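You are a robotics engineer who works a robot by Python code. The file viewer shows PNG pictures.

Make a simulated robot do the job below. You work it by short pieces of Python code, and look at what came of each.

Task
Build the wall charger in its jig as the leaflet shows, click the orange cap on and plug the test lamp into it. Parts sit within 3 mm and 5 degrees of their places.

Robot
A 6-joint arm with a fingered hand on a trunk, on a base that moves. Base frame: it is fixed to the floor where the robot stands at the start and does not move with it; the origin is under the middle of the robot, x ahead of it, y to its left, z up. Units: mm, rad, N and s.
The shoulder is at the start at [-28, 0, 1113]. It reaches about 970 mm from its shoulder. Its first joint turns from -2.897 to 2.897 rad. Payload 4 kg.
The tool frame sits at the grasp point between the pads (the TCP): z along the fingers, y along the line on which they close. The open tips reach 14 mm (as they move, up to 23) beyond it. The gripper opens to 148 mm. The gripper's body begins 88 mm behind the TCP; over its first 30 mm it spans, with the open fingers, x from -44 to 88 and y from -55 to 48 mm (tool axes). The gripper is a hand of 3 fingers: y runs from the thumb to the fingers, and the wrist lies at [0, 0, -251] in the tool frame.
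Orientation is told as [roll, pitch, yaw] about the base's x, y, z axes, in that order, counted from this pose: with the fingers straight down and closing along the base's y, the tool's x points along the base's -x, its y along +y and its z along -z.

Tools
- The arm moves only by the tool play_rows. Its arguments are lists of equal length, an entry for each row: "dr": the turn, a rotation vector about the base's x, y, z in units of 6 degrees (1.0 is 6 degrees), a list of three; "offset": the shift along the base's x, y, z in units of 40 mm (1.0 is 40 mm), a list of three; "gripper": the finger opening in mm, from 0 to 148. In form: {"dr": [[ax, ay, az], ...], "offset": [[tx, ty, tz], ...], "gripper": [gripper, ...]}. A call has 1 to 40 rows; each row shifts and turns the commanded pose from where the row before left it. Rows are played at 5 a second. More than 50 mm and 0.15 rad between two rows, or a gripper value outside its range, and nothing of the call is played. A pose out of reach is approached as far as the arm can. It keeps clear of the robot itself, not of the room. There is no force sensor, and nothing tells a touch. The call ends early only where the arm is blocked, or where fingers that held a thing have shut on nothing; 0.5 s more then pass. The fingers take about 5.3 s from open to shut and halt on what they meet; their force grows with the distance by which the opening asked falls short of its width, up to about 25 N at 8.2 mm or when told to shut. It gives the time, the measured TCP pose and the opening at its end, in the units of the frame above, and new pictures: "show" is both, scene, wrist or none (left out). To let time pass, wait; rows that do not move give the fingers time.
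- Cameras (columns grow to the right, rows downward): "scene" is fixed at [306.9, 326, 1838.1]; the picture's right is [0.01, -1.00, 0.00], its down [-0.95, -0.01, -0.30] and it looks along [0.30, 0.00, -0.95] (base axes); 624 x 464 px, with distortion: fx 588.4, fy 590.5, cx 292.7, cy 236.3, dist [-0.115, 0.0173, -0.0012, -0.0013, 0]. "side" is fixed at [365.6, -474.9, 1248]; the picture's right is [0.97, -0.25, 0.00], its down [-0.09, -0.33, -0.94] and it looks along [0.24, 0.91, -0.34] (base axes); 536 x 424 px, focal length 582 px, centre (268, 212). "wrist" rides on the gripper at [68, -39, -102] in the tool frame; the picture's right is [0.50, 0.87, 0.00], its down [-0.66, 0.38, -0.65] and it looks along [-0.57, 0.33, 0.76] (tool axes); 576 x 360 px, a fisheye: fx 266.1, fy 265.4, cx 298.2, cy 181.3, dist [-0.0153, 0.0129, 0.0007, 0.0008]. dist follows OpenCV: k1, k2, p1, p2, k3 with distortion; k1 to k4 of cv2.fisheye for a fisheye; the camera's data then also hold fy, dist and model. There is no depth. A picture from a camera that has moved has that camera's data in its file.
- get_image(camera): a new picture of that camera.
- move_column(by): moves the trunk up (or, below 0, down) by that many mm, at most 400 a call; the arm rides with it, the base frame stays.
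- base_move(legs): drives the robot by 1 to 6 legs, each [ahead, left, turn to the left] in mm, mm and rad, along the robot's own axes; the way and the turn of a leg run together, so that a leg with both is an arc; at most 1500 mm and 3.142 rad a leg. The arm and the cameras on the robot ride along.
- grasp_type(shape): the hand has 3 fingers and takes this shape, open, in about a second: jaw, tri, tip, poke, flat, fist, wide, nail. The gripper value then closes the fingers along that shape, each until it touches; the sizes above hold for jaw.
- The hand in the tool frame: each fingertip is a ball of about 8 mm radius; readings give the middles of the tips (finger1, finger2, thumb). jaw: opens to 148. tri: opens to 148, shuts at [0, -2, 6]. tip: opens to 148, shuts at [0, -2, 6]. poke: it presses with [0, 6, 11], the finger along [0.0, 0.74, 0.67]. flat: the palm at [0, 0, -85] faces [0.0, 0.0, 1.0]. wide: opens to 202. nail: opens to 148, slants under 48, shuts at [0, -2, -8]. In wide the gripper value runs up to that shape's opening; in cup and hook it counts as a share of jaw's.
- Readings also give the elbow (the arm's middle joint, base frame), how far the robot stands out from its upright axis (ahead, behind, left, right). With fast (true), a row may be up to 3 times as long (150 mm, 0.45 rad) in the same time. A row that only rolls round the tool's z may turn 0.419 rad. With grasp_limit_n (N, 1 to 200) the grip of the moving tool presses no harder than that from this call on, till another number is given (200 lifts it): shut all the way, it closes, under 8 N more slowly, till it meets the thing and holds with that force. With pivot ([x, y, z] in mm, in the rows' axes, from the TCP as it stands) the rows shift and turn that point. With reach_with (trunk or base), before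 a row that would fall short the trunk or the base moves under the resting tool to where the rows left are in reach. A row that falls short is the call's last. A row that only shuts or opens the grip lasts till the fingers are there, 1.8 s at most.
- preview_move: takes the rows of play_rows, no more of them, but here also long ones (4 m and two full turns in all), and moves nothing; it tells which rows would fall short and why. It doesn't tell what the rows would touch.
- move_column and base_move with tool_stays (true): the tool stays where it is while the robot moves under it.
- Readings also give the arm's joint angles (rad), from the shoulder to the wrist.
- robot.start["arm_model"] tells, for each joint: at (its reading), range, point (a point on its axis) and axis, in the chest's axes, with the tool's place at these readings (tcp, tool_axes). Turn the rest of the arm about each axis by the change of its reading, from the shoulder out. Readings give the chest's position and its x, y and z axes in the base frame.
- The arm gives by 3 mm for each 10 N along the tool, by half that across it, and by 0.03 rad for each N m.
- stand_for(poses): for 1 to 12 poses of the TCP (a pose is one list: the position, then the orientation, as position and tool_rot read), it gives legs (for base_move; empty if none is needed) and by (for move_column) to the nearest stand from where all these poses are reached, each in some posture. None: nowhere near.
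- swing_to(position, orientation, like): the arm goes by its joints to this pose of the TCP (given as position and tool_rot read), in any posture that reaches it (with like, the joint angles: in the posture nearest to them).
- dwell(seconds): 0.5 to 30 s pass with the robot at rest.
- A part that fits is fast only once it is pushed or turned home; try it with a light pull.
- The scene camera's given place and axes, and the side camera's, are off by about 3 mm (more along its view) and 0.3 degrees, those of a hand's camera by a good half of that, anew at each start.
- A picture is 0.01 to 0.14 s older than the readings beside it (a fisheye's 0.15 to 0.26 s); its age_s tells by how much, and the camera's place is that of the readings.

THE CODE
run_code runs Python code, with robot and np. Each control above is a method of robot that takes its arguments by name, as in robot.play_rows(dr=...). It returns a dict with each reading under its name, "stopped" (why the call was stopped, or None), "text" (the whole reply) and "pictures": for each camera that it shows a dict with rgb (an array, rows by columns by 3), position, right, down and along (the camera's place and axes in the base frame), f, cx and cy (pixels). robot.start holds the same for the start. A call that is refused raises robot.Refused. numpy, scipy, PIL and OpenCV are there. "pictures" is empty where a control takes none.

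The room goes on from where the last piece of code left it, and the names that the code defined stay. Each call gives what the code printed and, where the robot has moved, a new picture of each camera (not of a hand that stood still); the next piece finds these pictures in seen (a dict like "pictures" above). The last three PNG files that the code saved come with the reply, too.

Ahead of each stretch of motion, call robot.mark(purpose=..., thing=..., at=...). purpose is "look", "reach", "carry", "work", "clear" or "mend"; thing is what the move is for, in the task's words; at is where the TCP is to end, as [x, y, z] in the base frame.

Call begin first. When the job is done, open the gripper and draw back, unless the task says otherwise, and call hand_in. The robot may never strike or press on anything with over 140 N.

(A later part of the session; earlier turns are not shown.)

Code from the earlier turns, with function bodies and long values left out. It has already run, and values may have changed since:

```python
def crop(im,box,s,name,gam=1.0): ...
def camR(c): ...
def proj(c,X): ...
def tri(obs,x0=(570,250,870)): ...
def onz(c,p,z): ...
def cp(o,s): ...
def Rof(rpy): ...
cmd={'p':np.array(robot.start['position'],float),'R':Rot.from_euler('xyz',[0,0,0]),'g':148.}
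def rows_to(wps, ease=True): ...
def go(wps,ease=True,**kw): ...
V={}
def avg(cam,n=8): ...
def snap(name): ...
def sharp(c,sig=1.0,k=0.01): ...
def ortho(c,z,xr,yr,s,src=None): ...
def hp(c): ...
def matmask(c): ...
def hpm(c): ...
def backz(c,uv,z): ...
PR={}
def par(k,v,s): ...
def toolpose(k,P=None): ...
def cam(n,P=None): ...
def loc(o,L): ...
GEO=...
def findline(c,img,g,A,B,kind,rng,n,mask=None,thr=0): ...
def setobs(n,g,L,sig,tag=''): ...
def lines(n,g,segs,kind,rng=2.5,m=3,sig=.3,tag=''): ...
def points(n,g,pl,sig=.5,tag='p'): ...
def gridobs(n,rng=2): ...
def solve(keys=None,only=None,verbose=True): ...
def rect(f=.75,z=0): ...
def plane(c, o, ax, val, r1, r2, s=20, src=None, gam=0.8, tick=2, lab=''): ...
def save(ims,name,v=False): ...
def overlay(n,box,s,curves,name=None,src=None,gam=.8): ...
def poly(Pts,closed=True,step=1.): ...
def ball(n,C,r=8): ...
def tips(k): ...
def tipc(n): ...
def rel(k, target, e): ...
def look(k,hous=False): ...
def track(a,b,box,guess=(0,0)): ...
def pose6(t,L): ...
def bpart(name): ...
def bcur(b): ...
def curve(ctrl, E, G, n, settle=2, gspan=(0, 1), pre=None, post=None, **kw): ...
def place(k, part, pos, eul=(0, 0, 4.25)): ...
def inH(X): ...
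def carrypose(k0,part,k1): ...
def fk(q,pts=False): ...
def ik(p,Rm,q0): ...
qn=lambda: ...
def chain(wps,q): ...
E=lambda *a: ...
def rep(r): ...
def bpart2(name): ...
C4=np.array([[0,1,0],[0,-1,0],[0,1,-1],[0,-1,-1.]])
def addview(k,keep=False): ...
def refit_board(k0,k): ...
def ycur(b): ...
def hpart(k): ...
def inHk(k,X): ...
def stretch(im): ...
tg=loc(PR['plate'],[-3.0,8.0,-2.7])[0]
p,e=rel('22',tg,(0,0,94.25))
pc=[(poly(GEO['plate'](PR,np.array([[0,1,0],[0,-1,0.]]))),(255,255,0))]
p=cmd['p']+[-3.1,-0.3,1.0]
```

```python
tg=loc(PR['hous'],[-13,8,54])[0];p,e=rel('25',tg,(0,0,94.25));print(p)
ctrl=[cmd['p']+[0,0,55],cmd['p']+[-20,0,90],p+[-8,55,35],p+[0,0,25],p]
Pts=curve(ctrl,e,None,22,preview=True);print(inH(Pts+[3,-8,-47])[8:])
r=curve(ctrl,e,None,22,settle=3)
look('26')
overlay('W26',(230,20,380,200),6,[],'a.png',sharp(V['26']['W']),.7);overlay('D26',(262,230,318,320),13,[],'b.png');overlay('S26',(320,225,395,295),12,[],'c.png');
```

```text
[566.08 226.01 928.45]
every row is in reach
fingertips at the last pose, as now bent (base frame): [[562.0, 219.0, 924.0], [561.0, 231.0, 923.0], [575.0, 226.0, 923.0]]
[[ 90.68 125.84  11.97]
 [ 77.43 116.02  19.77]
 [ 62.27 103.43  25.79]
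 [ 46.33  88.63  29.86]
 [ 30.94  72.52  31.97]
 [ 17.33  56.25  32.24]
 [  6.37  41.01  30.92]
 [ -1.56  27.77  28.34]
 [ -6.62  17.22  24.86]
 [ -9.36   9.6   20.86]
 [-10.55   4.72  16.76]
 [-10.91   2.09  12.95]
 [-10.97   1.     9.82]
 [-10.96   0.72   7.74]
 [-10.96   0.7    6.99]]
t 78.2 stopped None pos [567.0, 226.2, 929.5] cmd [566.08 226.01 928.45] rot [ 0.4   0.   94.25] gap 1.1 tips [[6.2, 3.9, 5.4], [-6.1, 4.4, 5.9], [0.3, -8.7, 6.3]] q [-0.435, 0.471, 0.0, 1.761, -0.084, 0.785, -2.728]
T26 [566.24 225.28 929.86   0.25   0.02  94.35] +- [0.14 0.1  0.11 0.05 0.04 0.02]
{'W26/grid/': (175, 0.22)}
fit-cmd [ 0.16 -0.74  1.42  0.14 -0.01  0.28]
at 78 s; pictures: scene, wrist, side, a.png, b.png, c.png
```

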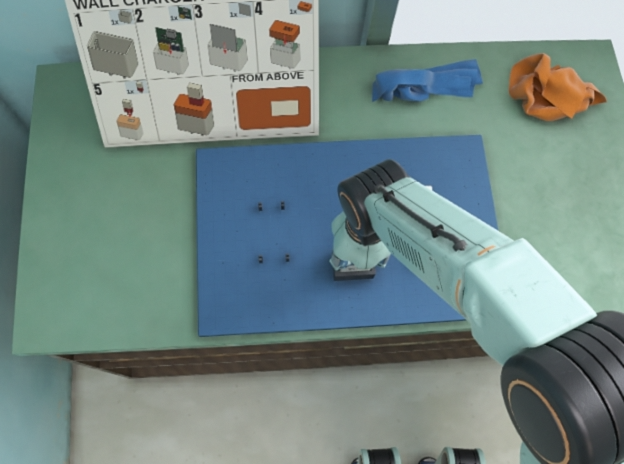

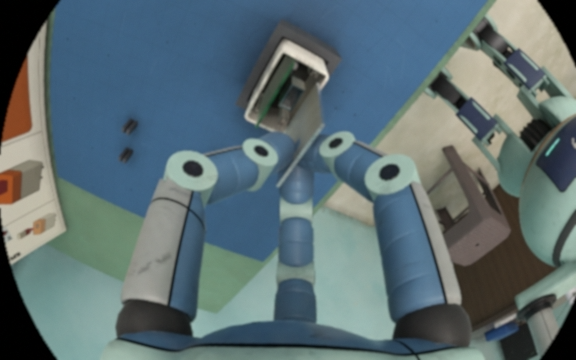

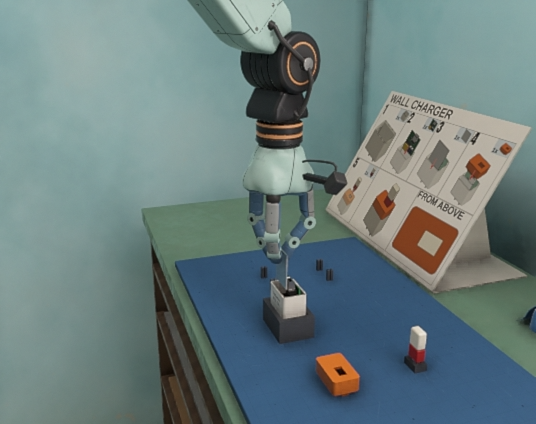

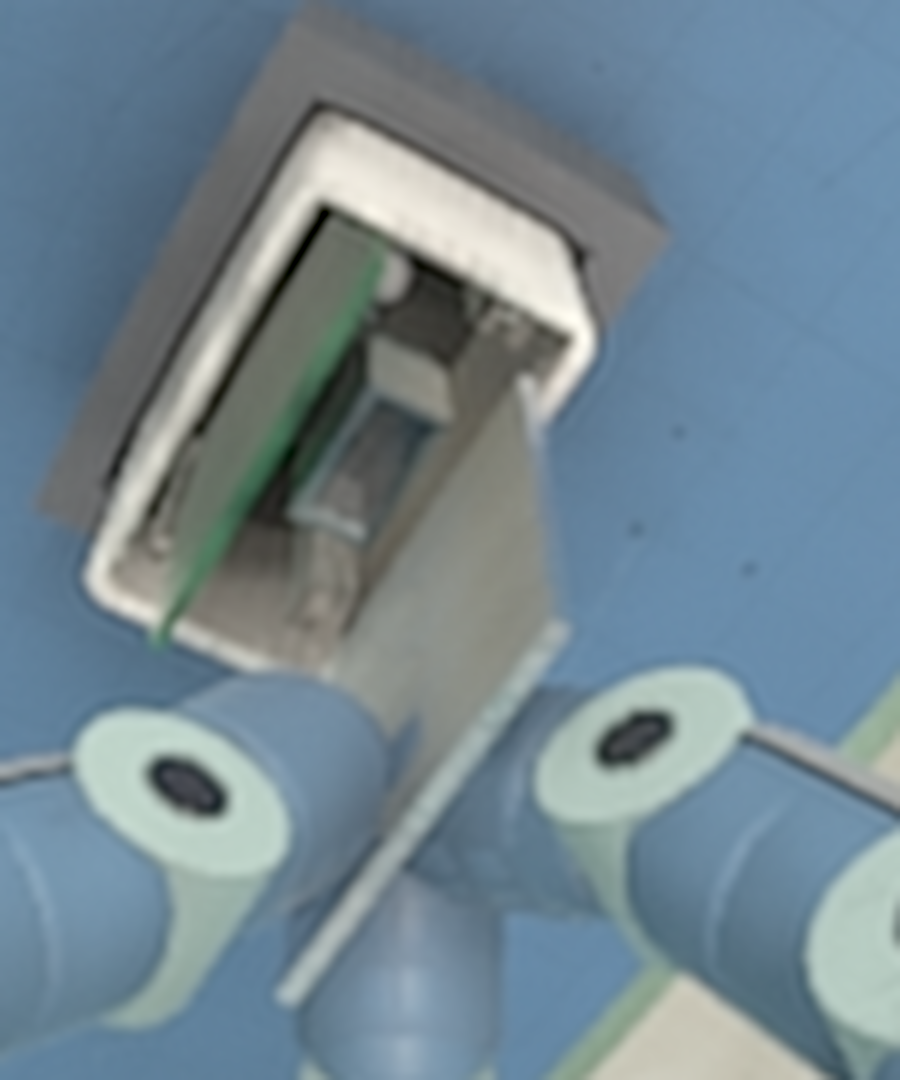

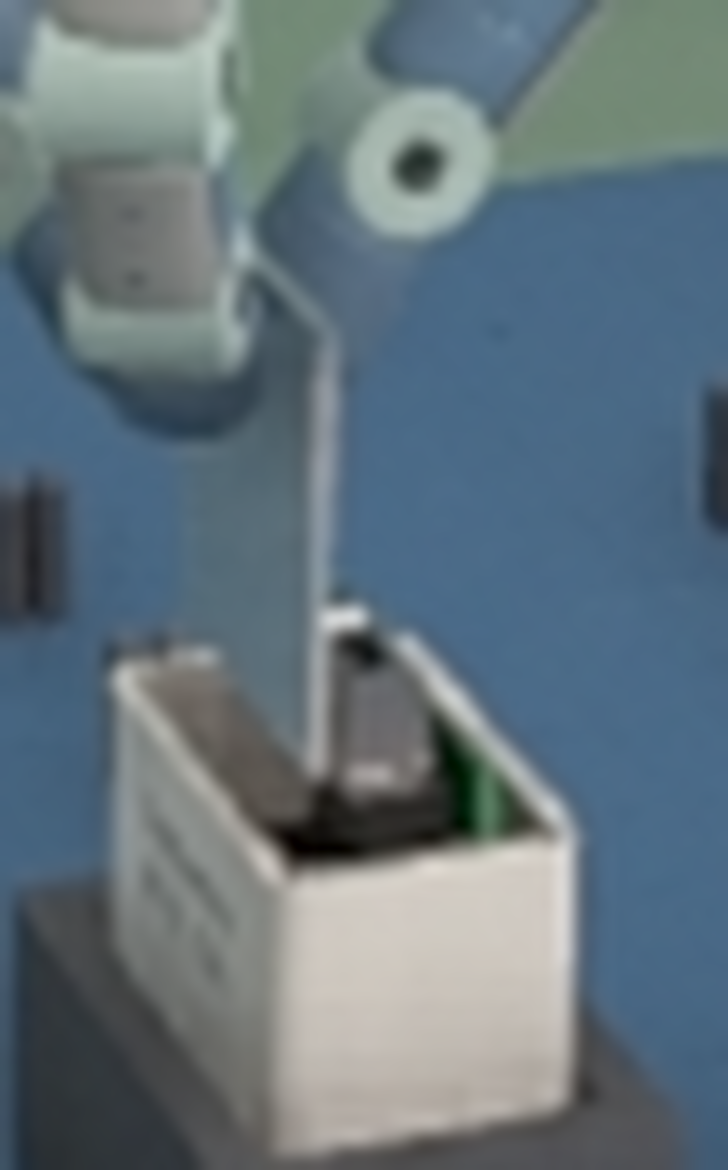

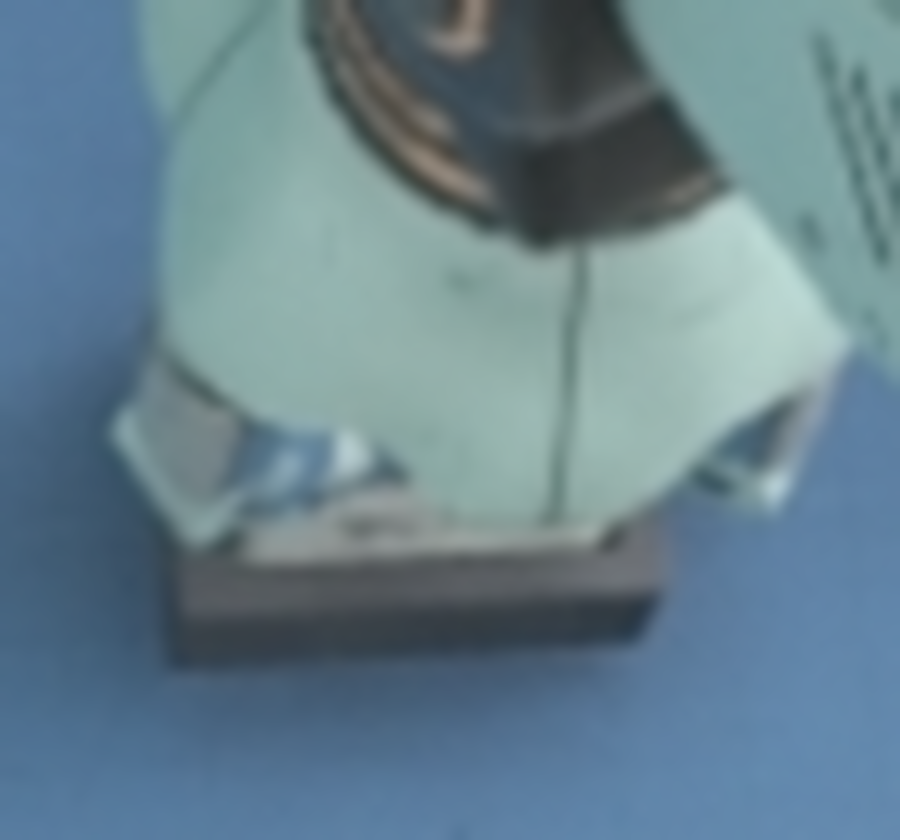

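```python
par('pg',[20.5,50],[.3,.4])
def ppart(k,init,sig=3):
    par('P'+k,init,sig);GEO['P'+k]=lambda P,U:pose6(P['P'+k],U*[1,P['pg'][0],P['pg'][1]])
ppart('26',np.r_[loc(PR['hous'],[-10,0,58])[0],0,0,4.25])
w=cp((230,20),6);d=cp((262,230),13)
points('W26','P26',[((0,-1,0),w(562,622)),((0,1,0),w(282,1003)),((0,-1,-1),w(526,373))],.4);points('D26','P26',[((0,-1,0),d(328,338))],.3)
solve(['P26'],lambda o:o[1]=='P26',False)
def plines(k):
    lines('W'+k,'P'+k,[((0,.85,0),(0,-.3,0))],'+',2,sig=.25);lines('D'+k,'P'+k,[((0,-1,-.08),(0,-1,-.6))],'+',1.5,sig=.15)
plines('26');solve(['P26','pg'],lambda o:o[1]=='P26')
hpart('26');lines('W26','H26',[((0,1,0),(.8,1,0))],'+',2,sig=.25);lines('D26','H26',[((-1,-.8,0),(-1,.8,0)),((1,-.85,0),(1,.8,0)),((-.8,-1,0),(.8,-1,0)),((-.9,1,0),(-.3,1,0))],'+',1.5,sig=.2)
solve(['H26'],lambda o:o[1]=='H26')
print(inHk('26',GEO['P26'](PR,C4)))
Hk=PR['H26']
save([plane(cam('W26'),Hk,'z',-8,(-22,20),(-30,34),15,sharp(V['26']['W']),.8),plane(cam('W26'),Hk,'z',0,(-22,20),(-30,34),15,sharp(V['26']['W']),1.2)],'a.png')
save([plane(cam('W26'),Hk,'z',17,(-12,14),(-24,30),15,sharp(V['26']['W']),.8),plane(cam('W26'),Hk,'z',9.7,(-12,14),(-28,28),15,sharp(V['26']['W']),.8)],'b.png')
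```

```text
P26 [569.36 217.62 933.56  -0.76   0.36   4.14] +- [0.15 0.28 0.36 0.38 0.33 0.33]
pg [20.99 50.2 ] +- [0.17 0.39]
{'W26/P26/p': (6, 0.23), 'D26/P26/p': (2, 0.21), 'W26/P26/+': (3, 0.12), 'D26/P26/+': (3, 0.12)}
H26 [579.75 217.88   4.4  874.41] +- [0.15 0.13 0.41 0.09]
{'W26/H26/+': (3, 0.05), 'D26/H26/+': (12, 0.13)}
[[-10.28  21.52  58.87]
 [-10.47 -20.45  59.43]
 [-10.6   20.86   8.68]
 [-10.79 -21.11   9.23]]
at 78 s; pictures: a.png, b.png
```

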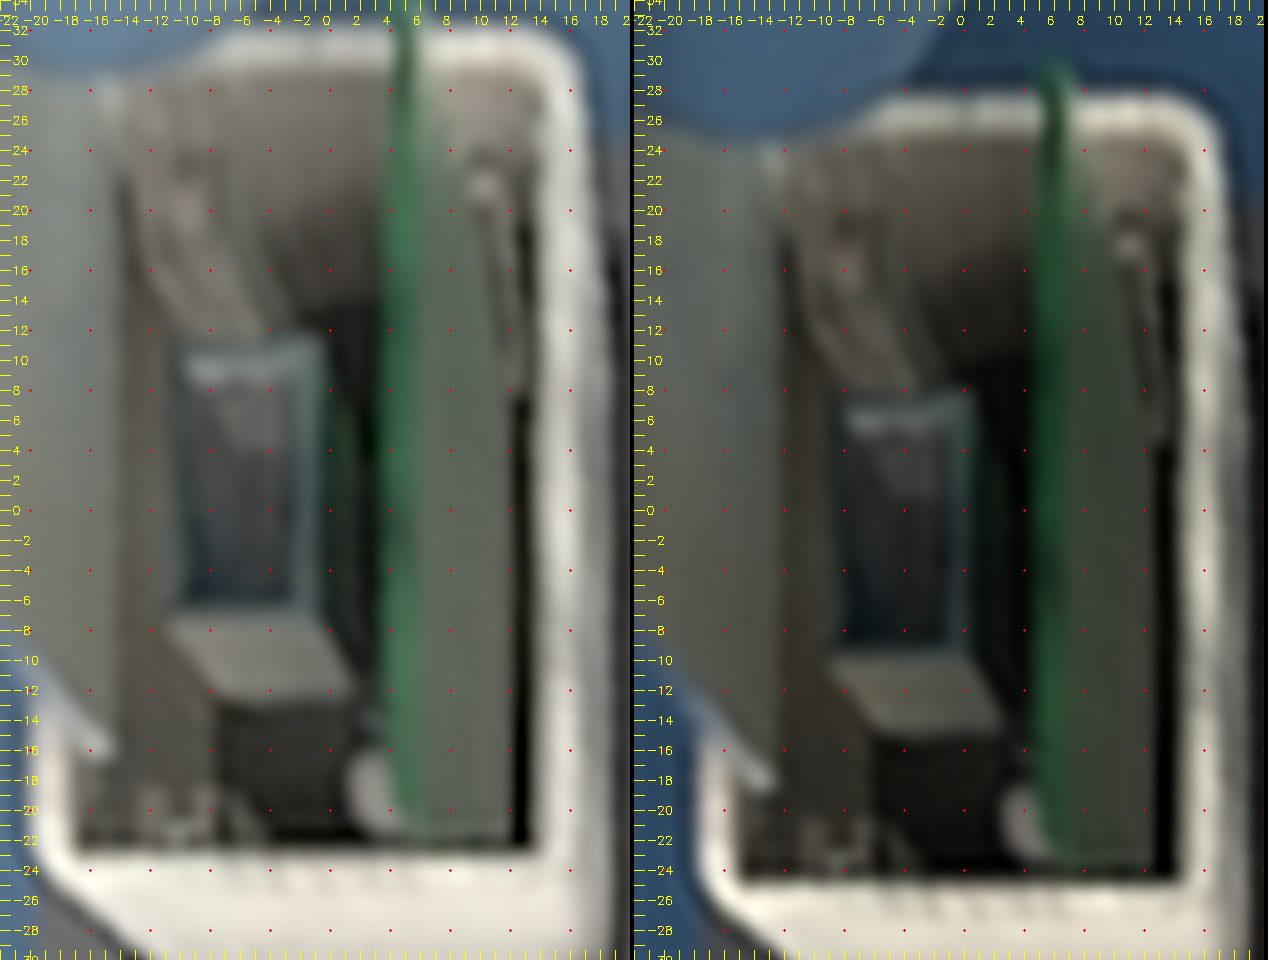

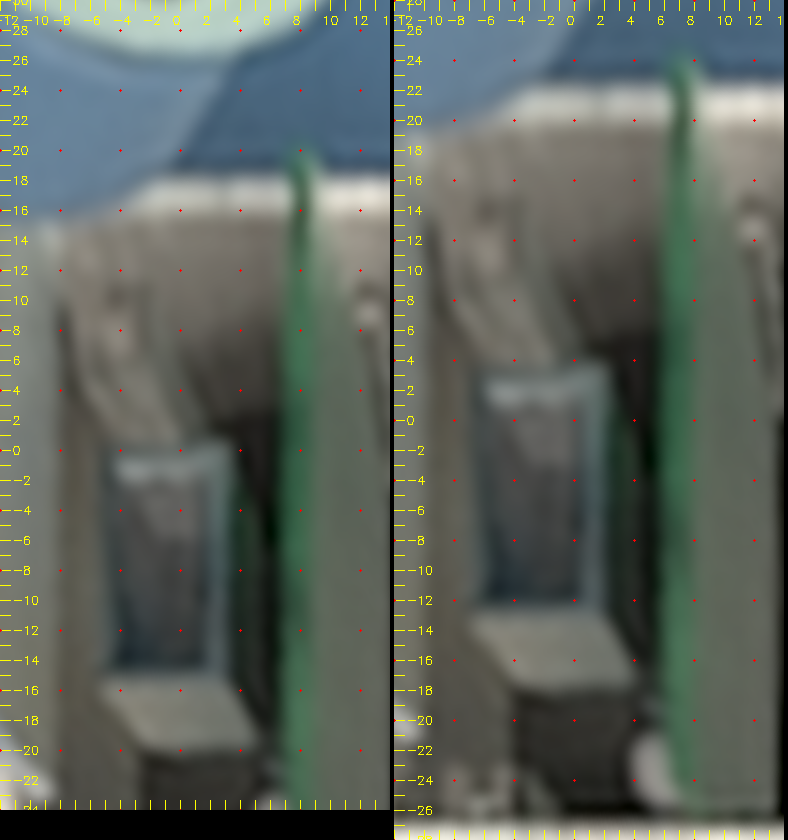

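```python
t=PR['P26'].copy();t[3]=-.5;t[4]=.25
p,R=place('26',t,loc(PR['H26'],[-10.0,0.1,50.1-5])[0],(0,0,4.3));print(p-cmd['p'],R.as_euler('xyz',degrees=True))
r=curve([p+[0,0,12],p+[0,0,6],p],R,None,6,settle=3)
look('27')
def refit_plate(k0,k):
    ppart(k,carrypose(k0,'P'+k0,k),[.3,.3,.3,.3,.4,.3]);print(inHk('26',GEO['P'+k](PR,C4)))
    print('in hand',track(V[k0]['W'],V[k]['W'],(316,119,330,132)),track(V[k0]['W'],V[k]['W'],(272,177,286,192)))
refit_plate('26','27')
def pcur(k): return [(poly(GEO['P'+k](PR,C4[[0,1,3,2]]),step=2),(255,255,0))]
sl=[(poly(loc(PR['H26'],[[-10.05,-21,12],[-10.05,-21,-8]]),False),(0,255,255))]
overlay('W27',(250,50,350,200),7,pcur('27'),'a.png',sharp(V['27']['W']),.7);overlay('D27',(265,245,315,320),16,sl,'b.png');
```

```text
[  0.4   -0.38 -13.99] [-0.14 -0.47 94.23]
t 80.1 stopped None pos [565.9, 225.6, 914.4] cmd [566.47 225.63 914.45] rot [-0.34 -0.52 94.37] gap 1.1 tips [[6.2, 3.9, 5.4], [-6.1, 4.4, 5.9], [0.3, -8.7, 6.3]] q [-0.429, 0.49, 0.0, 1.78, -0.08, 0.735, -2.733]
T27 [566.09 224.47 914.21  -0.27  -0.49  94.35] +- [0.12 0.09 0.1  0.04 0.04 0.02]
{'W27/grid/': (174, 0.19)}
fit-cmd [-0.39 -1.17 -0.24 -0.13 -0.01  0.12]
[[-10.52  20.69  43.36]
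 [-10.71 -21.28  43.54]
 [-10.39  20.47  -6.84]
 [-10.58 -21.5   -6.66]]
in hand [ 1.44 -0.99  1.1 ] [-0.02  0.01  1.03]
at 80 s; pictures: scene, wrist, side, a.png, b.png
```

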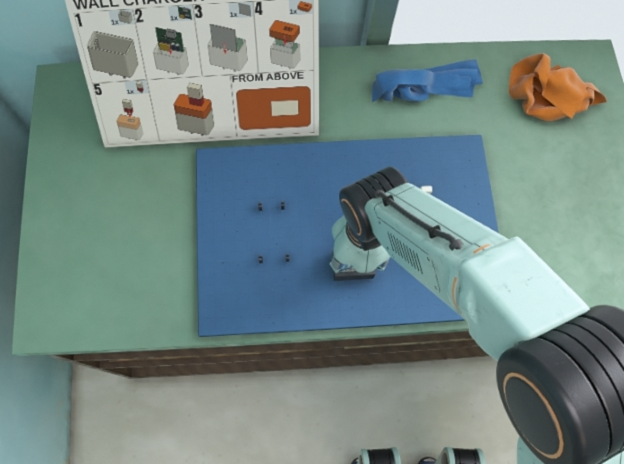

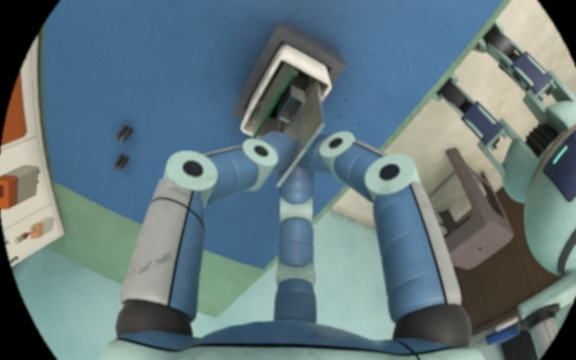

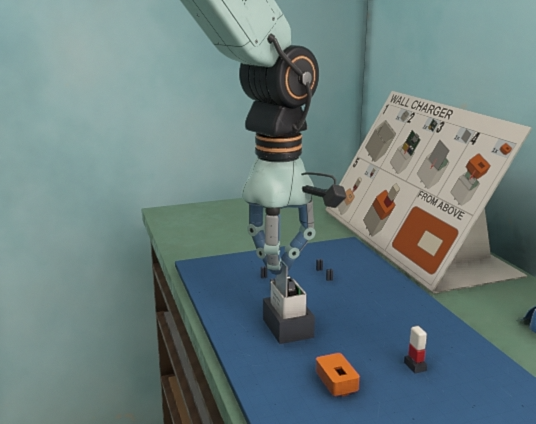

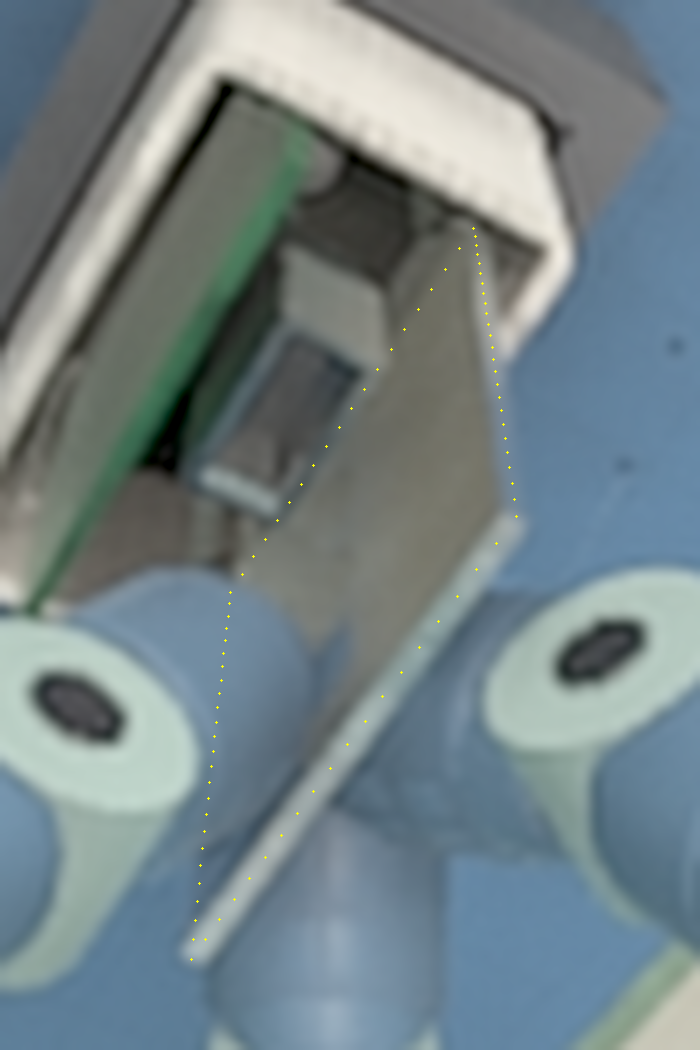

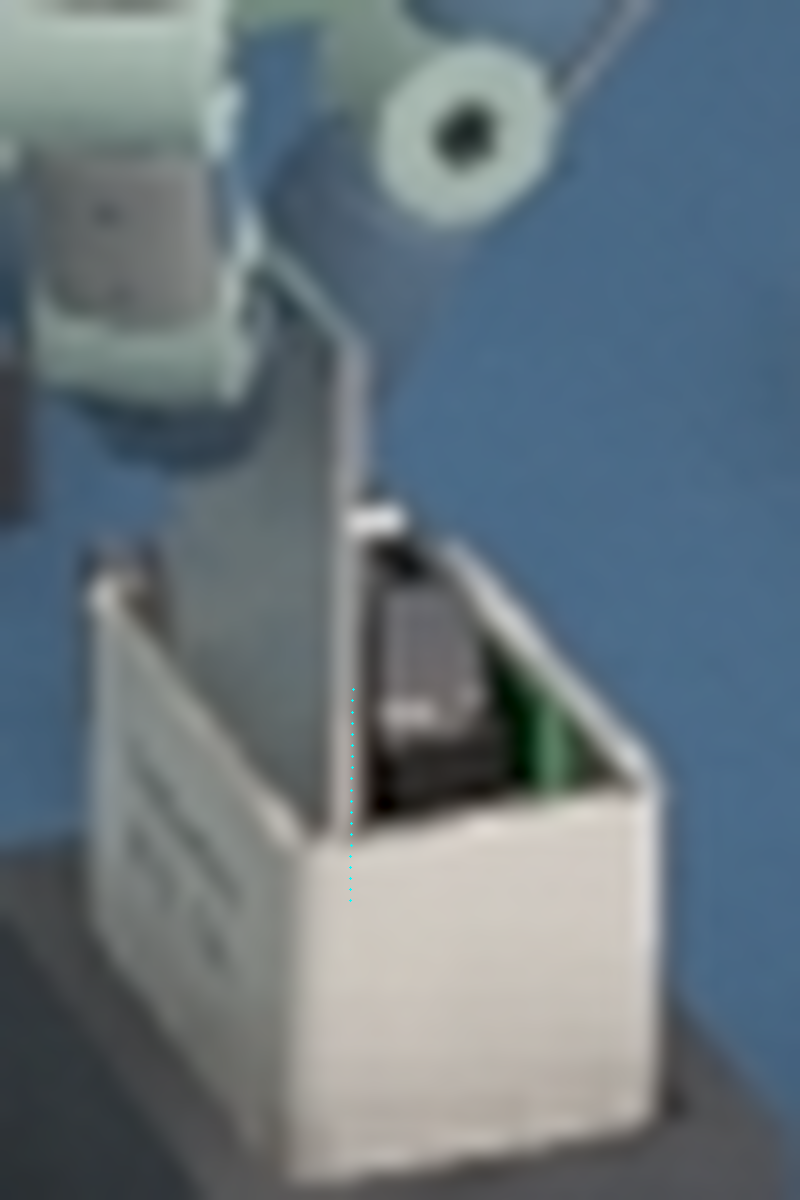

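```python
p=cmd['p']+[.45,.4,-6.5]
r=curve([p+[0,0,6.5],p+[0,0,4],p],None,None,6,settle=2)
look('28');refit_plate('27','28')
overlay('W28',(250,50,350,200),7,pcur('28'),'a.png',sharp(V['28']['W']),.7);overlay('D28',(265,245,315,320),16,sl,'b.png');
print(inHk('26',tips('28')))
```

```text
t 81.8 stopped None pos [565.2, 225.9, 908.6] cmd [566.92 226.03 907.95] rot [-0.29 -0.57 94.25] gap 1.1 tips [[6.2, 3.9, 5.4], [-6.1, 4.4, 5.9], [0.3, -8.7, 6.3]] q [-0.429, 0.503, 0.0, 1.78, -0.08, 0.723, -2.731]
T28 [566.6  225.57 908.39  -0.27  -0.51  94.36] +- [0.11 0.08 0.09 0.04 0.04 0.02]
{'W28/grid/': (181, 0.18)}
fit-cmd [-0.32 -0.47  0.44 -0.13 -0.04  0.13]
[[ -9.93  21.75  37.54]
 [-10.11 -20.23  37.71]
 [ -9.8   21.55 -12.65]
 [ -9.98 -20.43 -12.48]]
in hand [ 0.21 -0.4   0.99] [-0.02  0.1   1.  ]
[[-16.4    2.52  28.51]
 [-16.89  14.82  28.12]
 [ -3.79   8.42  27.72]]
at 82 s; pictures: scene, wrist, side, a.png, b.png
```

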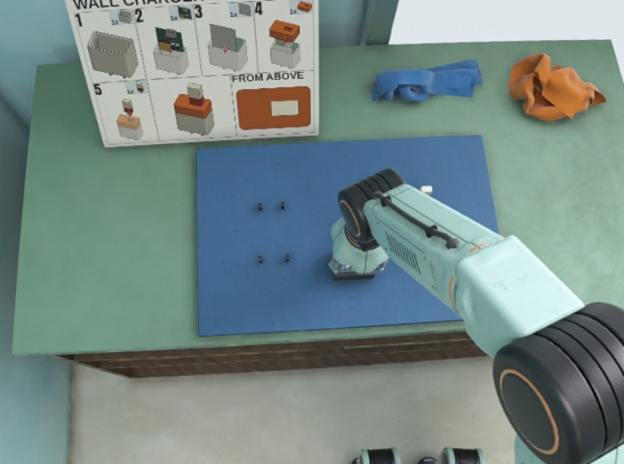

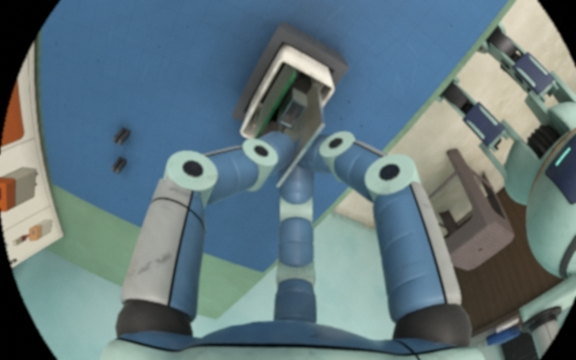

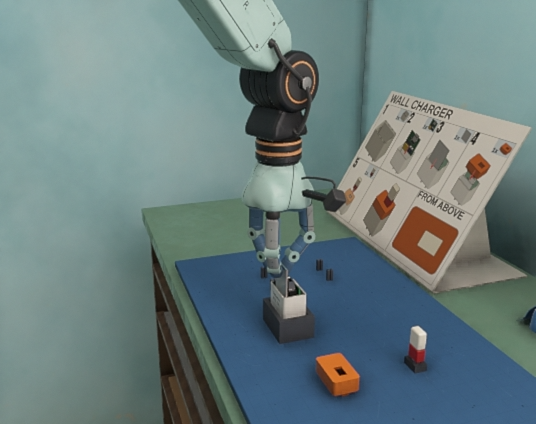

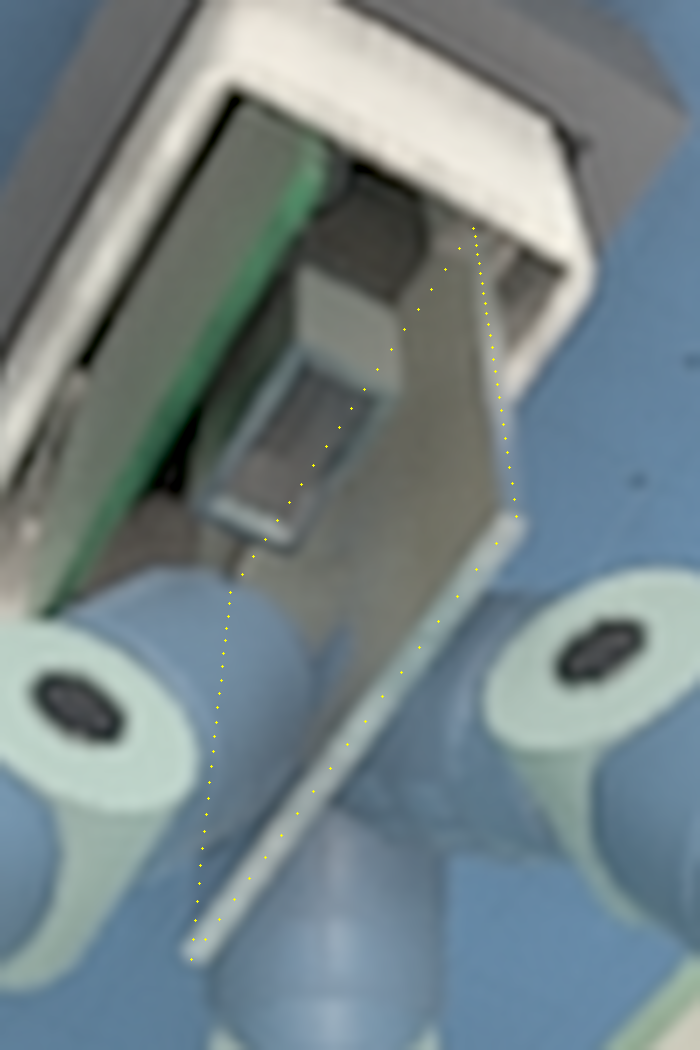

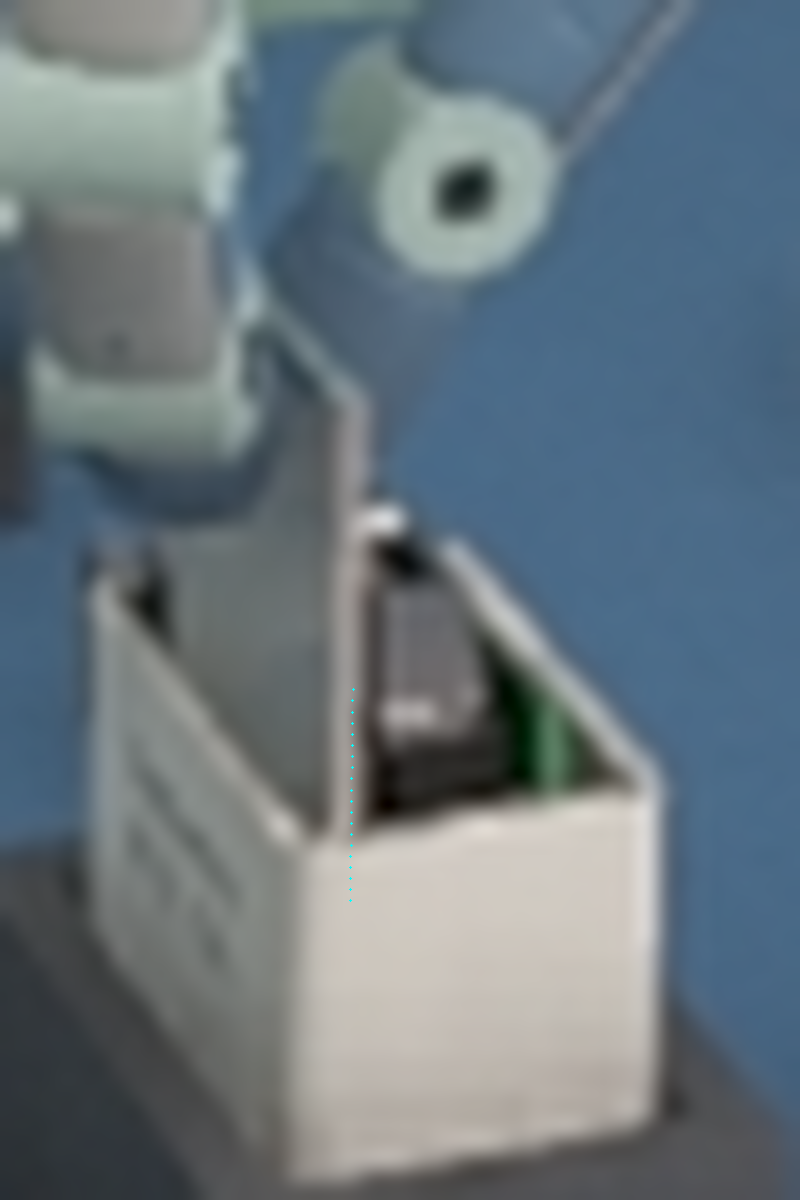

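```python
p=cmd['p']+[-.1,-.2,-8]
r=curve([p],None,None,5,settle=2)
look('29');refit_plate('28','29')
ok=abs(PR['T29'][2]-cmd['p'][2])<1.2
if ok:
    robot.mark(purpose='clear',thing='metal plate',at=p.tolist())
    r=go([(p,None,13,1),(p,None,13,3)],ease=False)
    look('30');k='30'
else: k='29'
overlay('W'+k,(230,30,360,200),6,[],'a.png',sharp(V[k]['W']),.7);overlay('D'+k,(265,245,315,320),16,sl,'b.png');
```

```text
t 83.3 stopped None pos [566.4, 224.9, 899.6] cmd [566.82 225.83 899.95] rot [-0.29 -0.57 94.25] gap 1.1 tips [[6.2, 3.9, 5.4], [-6.1, 4.4, 5.9], [0.3, -8.7, 6.3]] q [-0.429, 0.517, 0.0, 1.782, -0.082, 0.707, -2.73]
T29 [566.69 225.67 900.15  -0.26  -0.49  94.35] +- [0.1  0.07 0.09 0.04 0.04 0.02]
{'W29/grid/': (187, 0.19)}
fit-cmd [-0.13 -0.16  0.19 -0.12 -0.01  0.12]
[[ -9.83  21.84  29.3 ]
 [-10.02 -20.13  29.48]
 [ -9.7   21.62 -20.9 ]
 [ -9.89 -20.35 -20.72]]
in hand [ 0.24 -0.14  1.02] [ 0.02 -0.05  1.01]
t 84.9 stopped None pos [566.4, 224.9, 899.7] cmd [566.82 225.83 899.95] rot [-0.29 -0.57 94.25] gap 12.7 tips [[13.6, 6.7, 5.4], [-12.1, 7.2, 5.6], [-0.1, -13.7, 6.7]] q [-0.429, 0.517, 0.0, 1.782, -0.082, 0.705, -2.73]
T30 [566.69 225.71 900.11  -0.29  -0.5   94.35] +- [0.1  0.07 0.09 0.04 0.04 0.02]
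{'W30/grid/': (183, 0.2)}
fit-cmd [-0.13 -0.12  0.15 -0.15 -0.03  0.11]
at 85 s; pictures: scene, wrist, side, a.png, b.png
```

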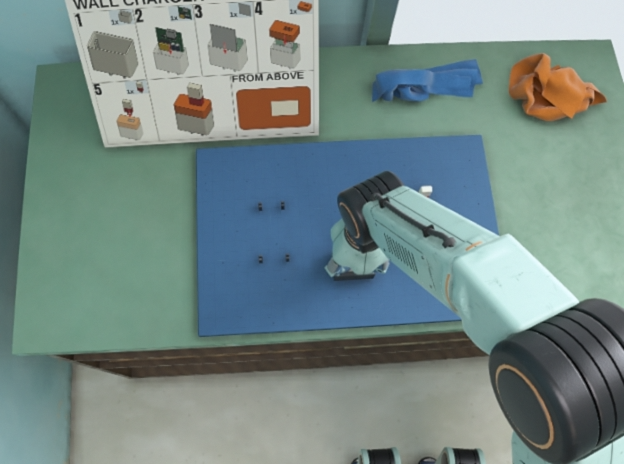

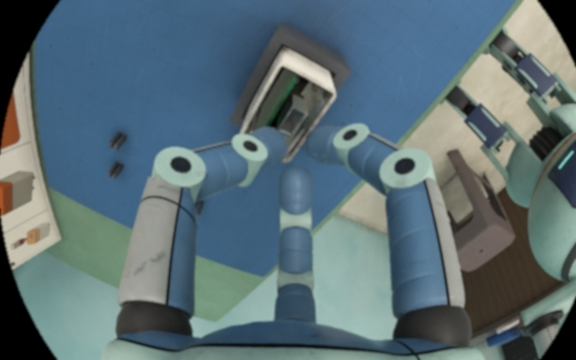

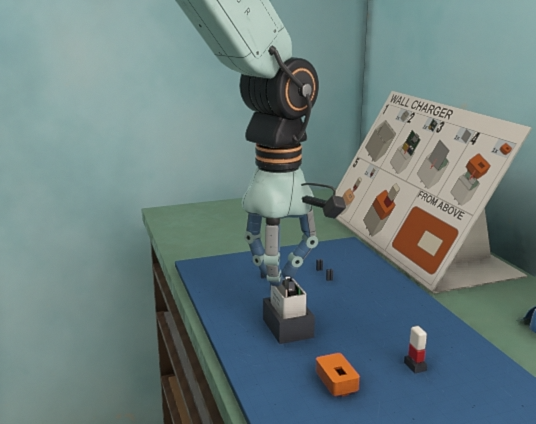

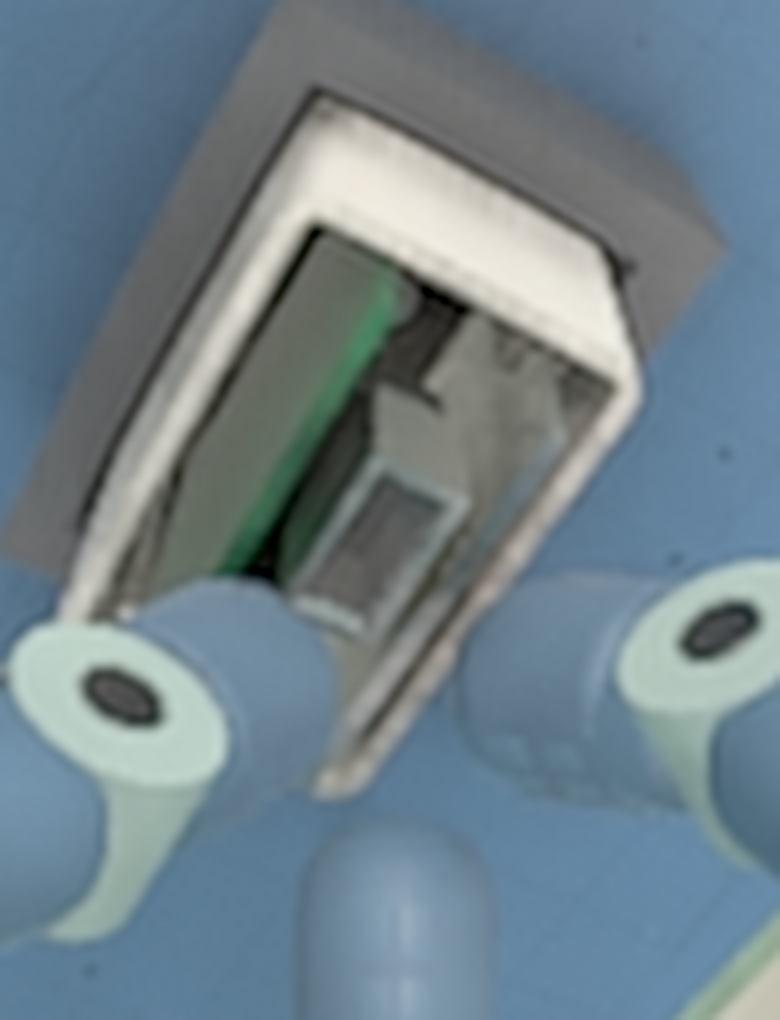

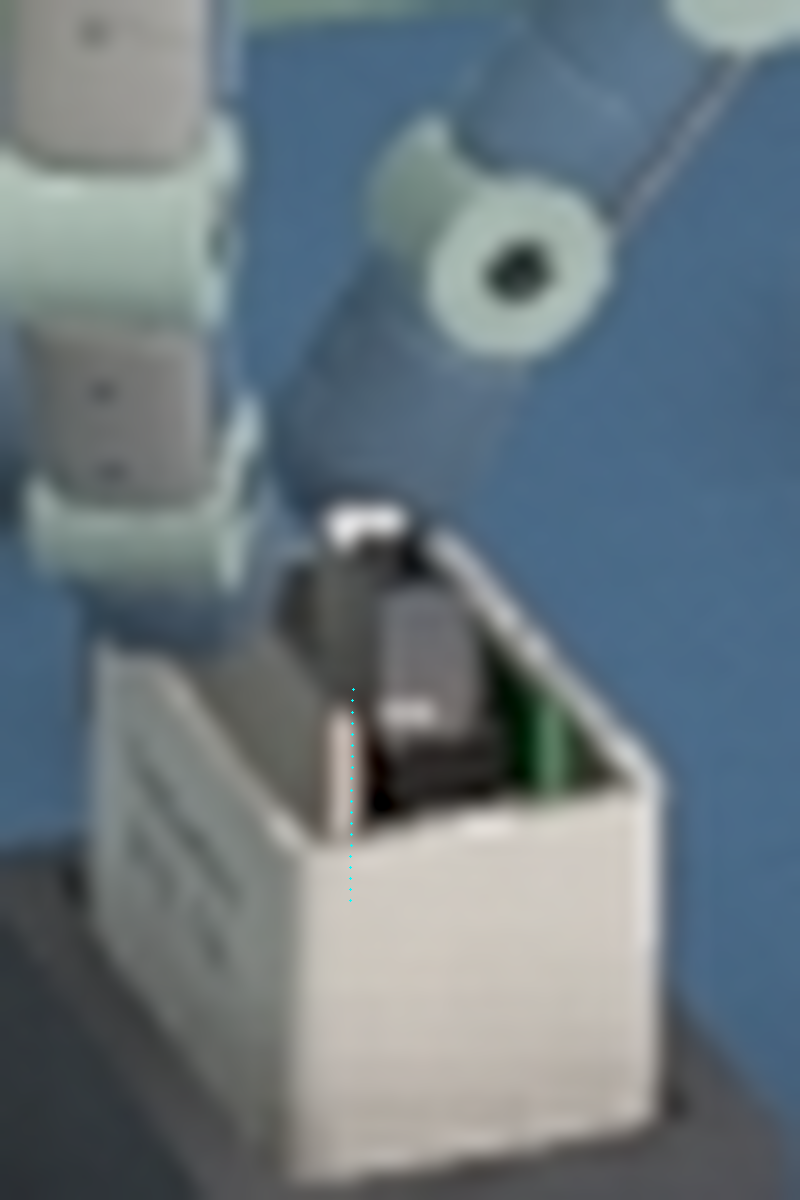

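```python
tg=loc(PR['cap'],[0,-6.3,-1.2])[0];p,e=rel('30',tg,(0,0,4.25));print(tg,p,e)
robot.mark(purpose='reach',thing='orange cap',at=tg.tolist())
pa=p+[0,0,22]
ctrl=[cmd['p']+[0,0,55],pa+[0,0,95],pa]
Pts=curve(ctrl,e,58,18,preview=True)
r=curve(ctrl,e,58,18,gspan=(.25,.9))
look('31');print(PR['T31'][:3]-tg)
cc=[(poly(GEO['cap'](PR,np.array([[1,1,0],[1,-1,0],[-1,-1,0],[-1,1,0.]]))),(255,255,0))]
overlay('W31',(200,40,480,300),4,tipc('W31')+cc,'a.png',sharp(V['31']['W']),.8);overlay('D31',(262,268,318,325),15,[],'b.png');overlay('S31',(325,238,385,288),16,[],'c.png');
```

```text
[600.77  72.5  833.44] [600.9   72.62 833.28] [0.15 0.03 4.14]
every row is in reach
fingertips at the last pose, as now bent (base frame): [[587.0, 78.0, 850.0], [612.0, 80.0, 850.0], [602.0, 58.0, 850.0]]
t 89.0 stopped None pos [601.2, 73.7, 856.3] cmd [600.9   72.62 855.28] rot [ 0.06 -0.06  4.41] gap 57.1 tips [[31.2, 17.9, 6.2], [-31.9, 18.3, 5.6], [0.6, -37.0, 5.9]] q [-0.115, 0.578, 0.0, 1.81, -0.028, 0.609, -1.51]
T31 [601.88  72.36 856.99   0.06  -0.09   4.31] +- [0.06 0.05 0.07 0.03 0.03 0.02]
{'W31/grid/': (181, 0.24)}
fit-cmd [ 0.98 -0.26  1.71 -0.1  -0.12  0.17]
[ 1.11 -0.14 23.56]
at 89 s; pictures: scene, wrist, side, a.png, b.png, c.png
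```

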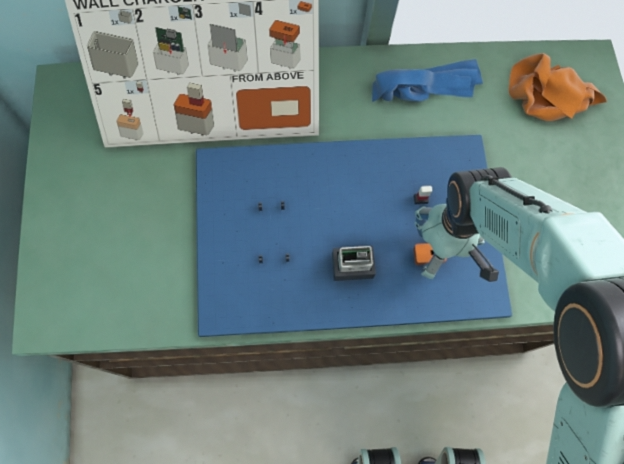

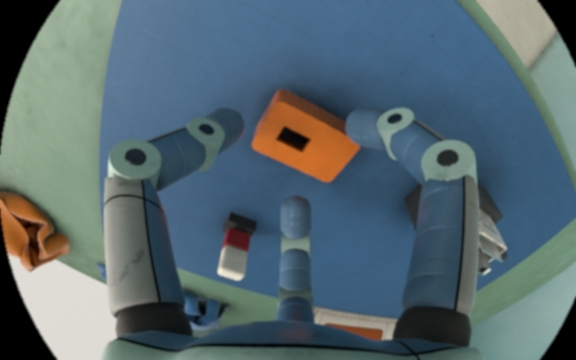

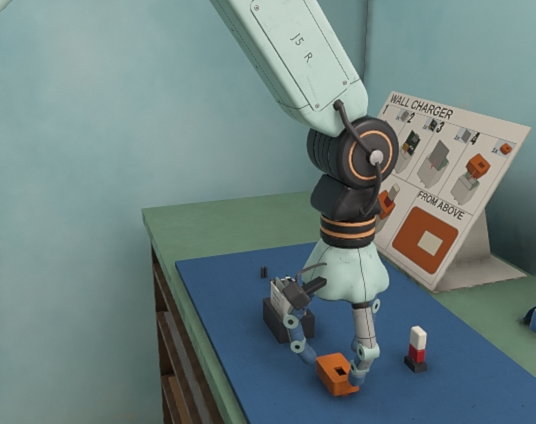

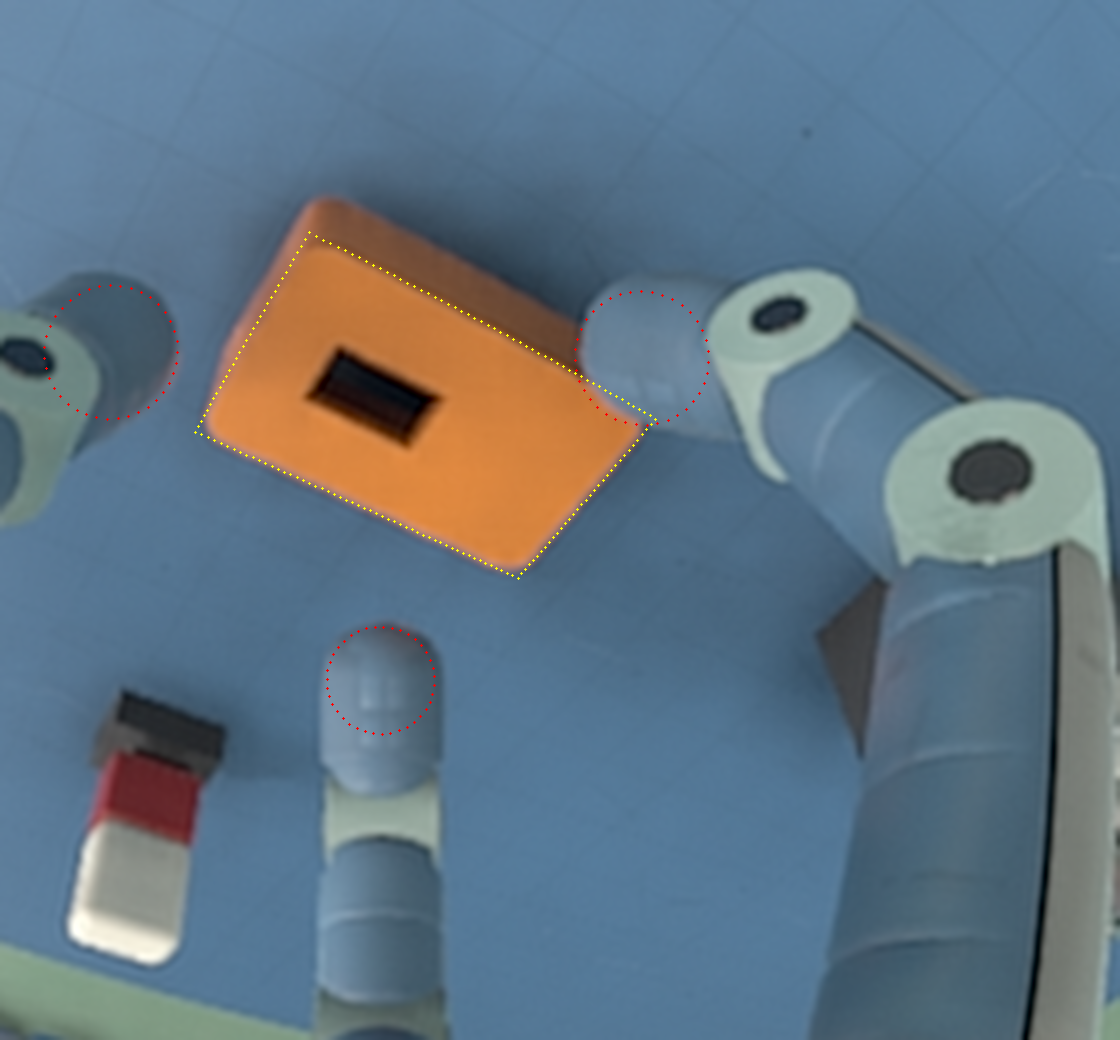

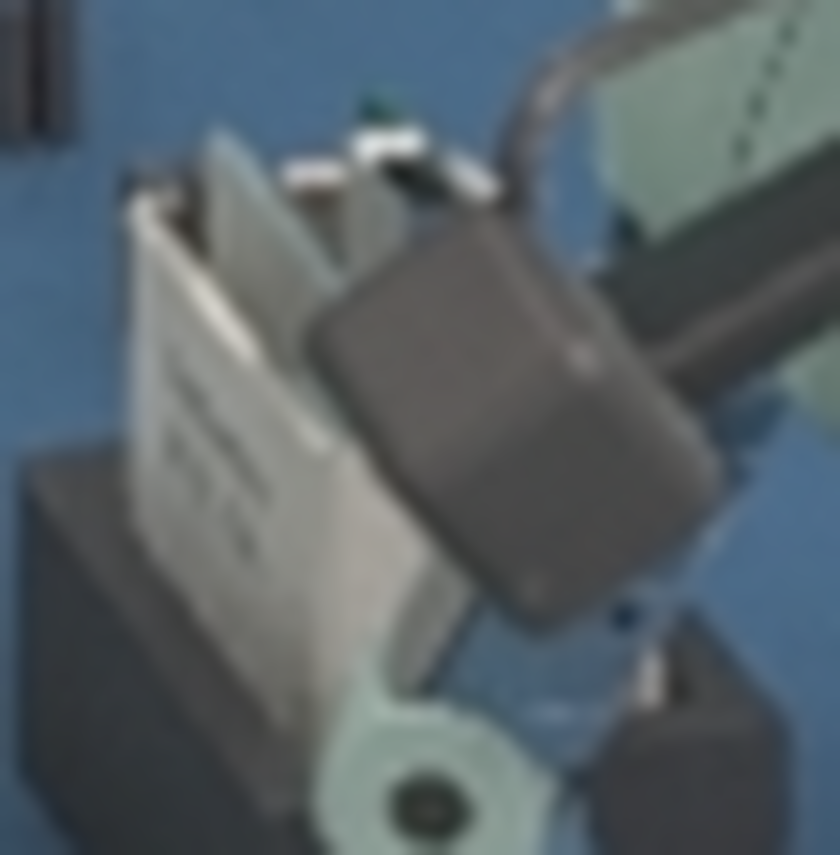

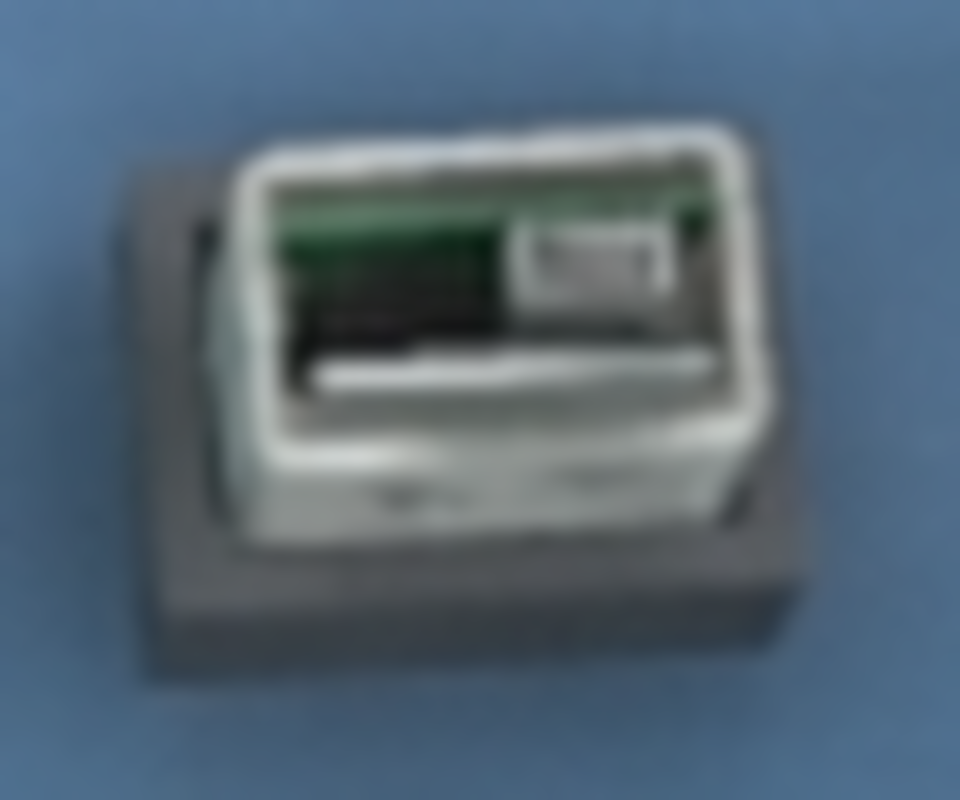

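```python
Cp=PR['cap']
save([plane(cam('W31'),Cp,'z',0,(-30,22),(-34,32),12,sharp(V['31']['W']),.8,tick=2),plane(cam('D22'),Cp,'y',-27.4,(-22,22),(-30,6),14,None,.7)],'c.png')
p=cmd['p']+[-1.0,0,-23.3]
r=curve([p+[0,0,12],p],None,52,6,settle=0,post=[(p,None,52,1),(p,None,0,1),(p,None,0,2)],grasp_limit_n=12)
look('32');print(PR['T32'][:3]-tg)
overlay('W32',(200,60,400,230),6,tipc('W32')+cc,'a.png',sharp(V['32']['W']),.8);overlay('D32',(295,325,385,405),12,cc,'b.png');
```

```text
t 92.0 stopped None pos [598.9, 70.9, 832.6] cmd [599.9   72.62 831.98] rot [ 0.06 -0.06  4.41] gap 36.9 tips [[21.7, 13.0, 4.7], [-21.7, 13.5, 5.3], [0.5, -22.8, 5.1]] q [-0.112, 0.625, 0.0, 1.812, -0.03, 0.56, -1.513]
T32 [600.48  70.23 831.97   0.06  -0.1    4.4 ] +- [0.04 0.05 0.06 0.03 0.03 0.02]
{'W32/grid/': (150, 0.25)}
fit-cmd [ 0.58 -2.38 -0.01 -0.09 -0.13  0.26]
[-0.29 -2.27 -1.46]
at 92 s; pictures: scene, wrist, side, c.png, a.png, b.png
```

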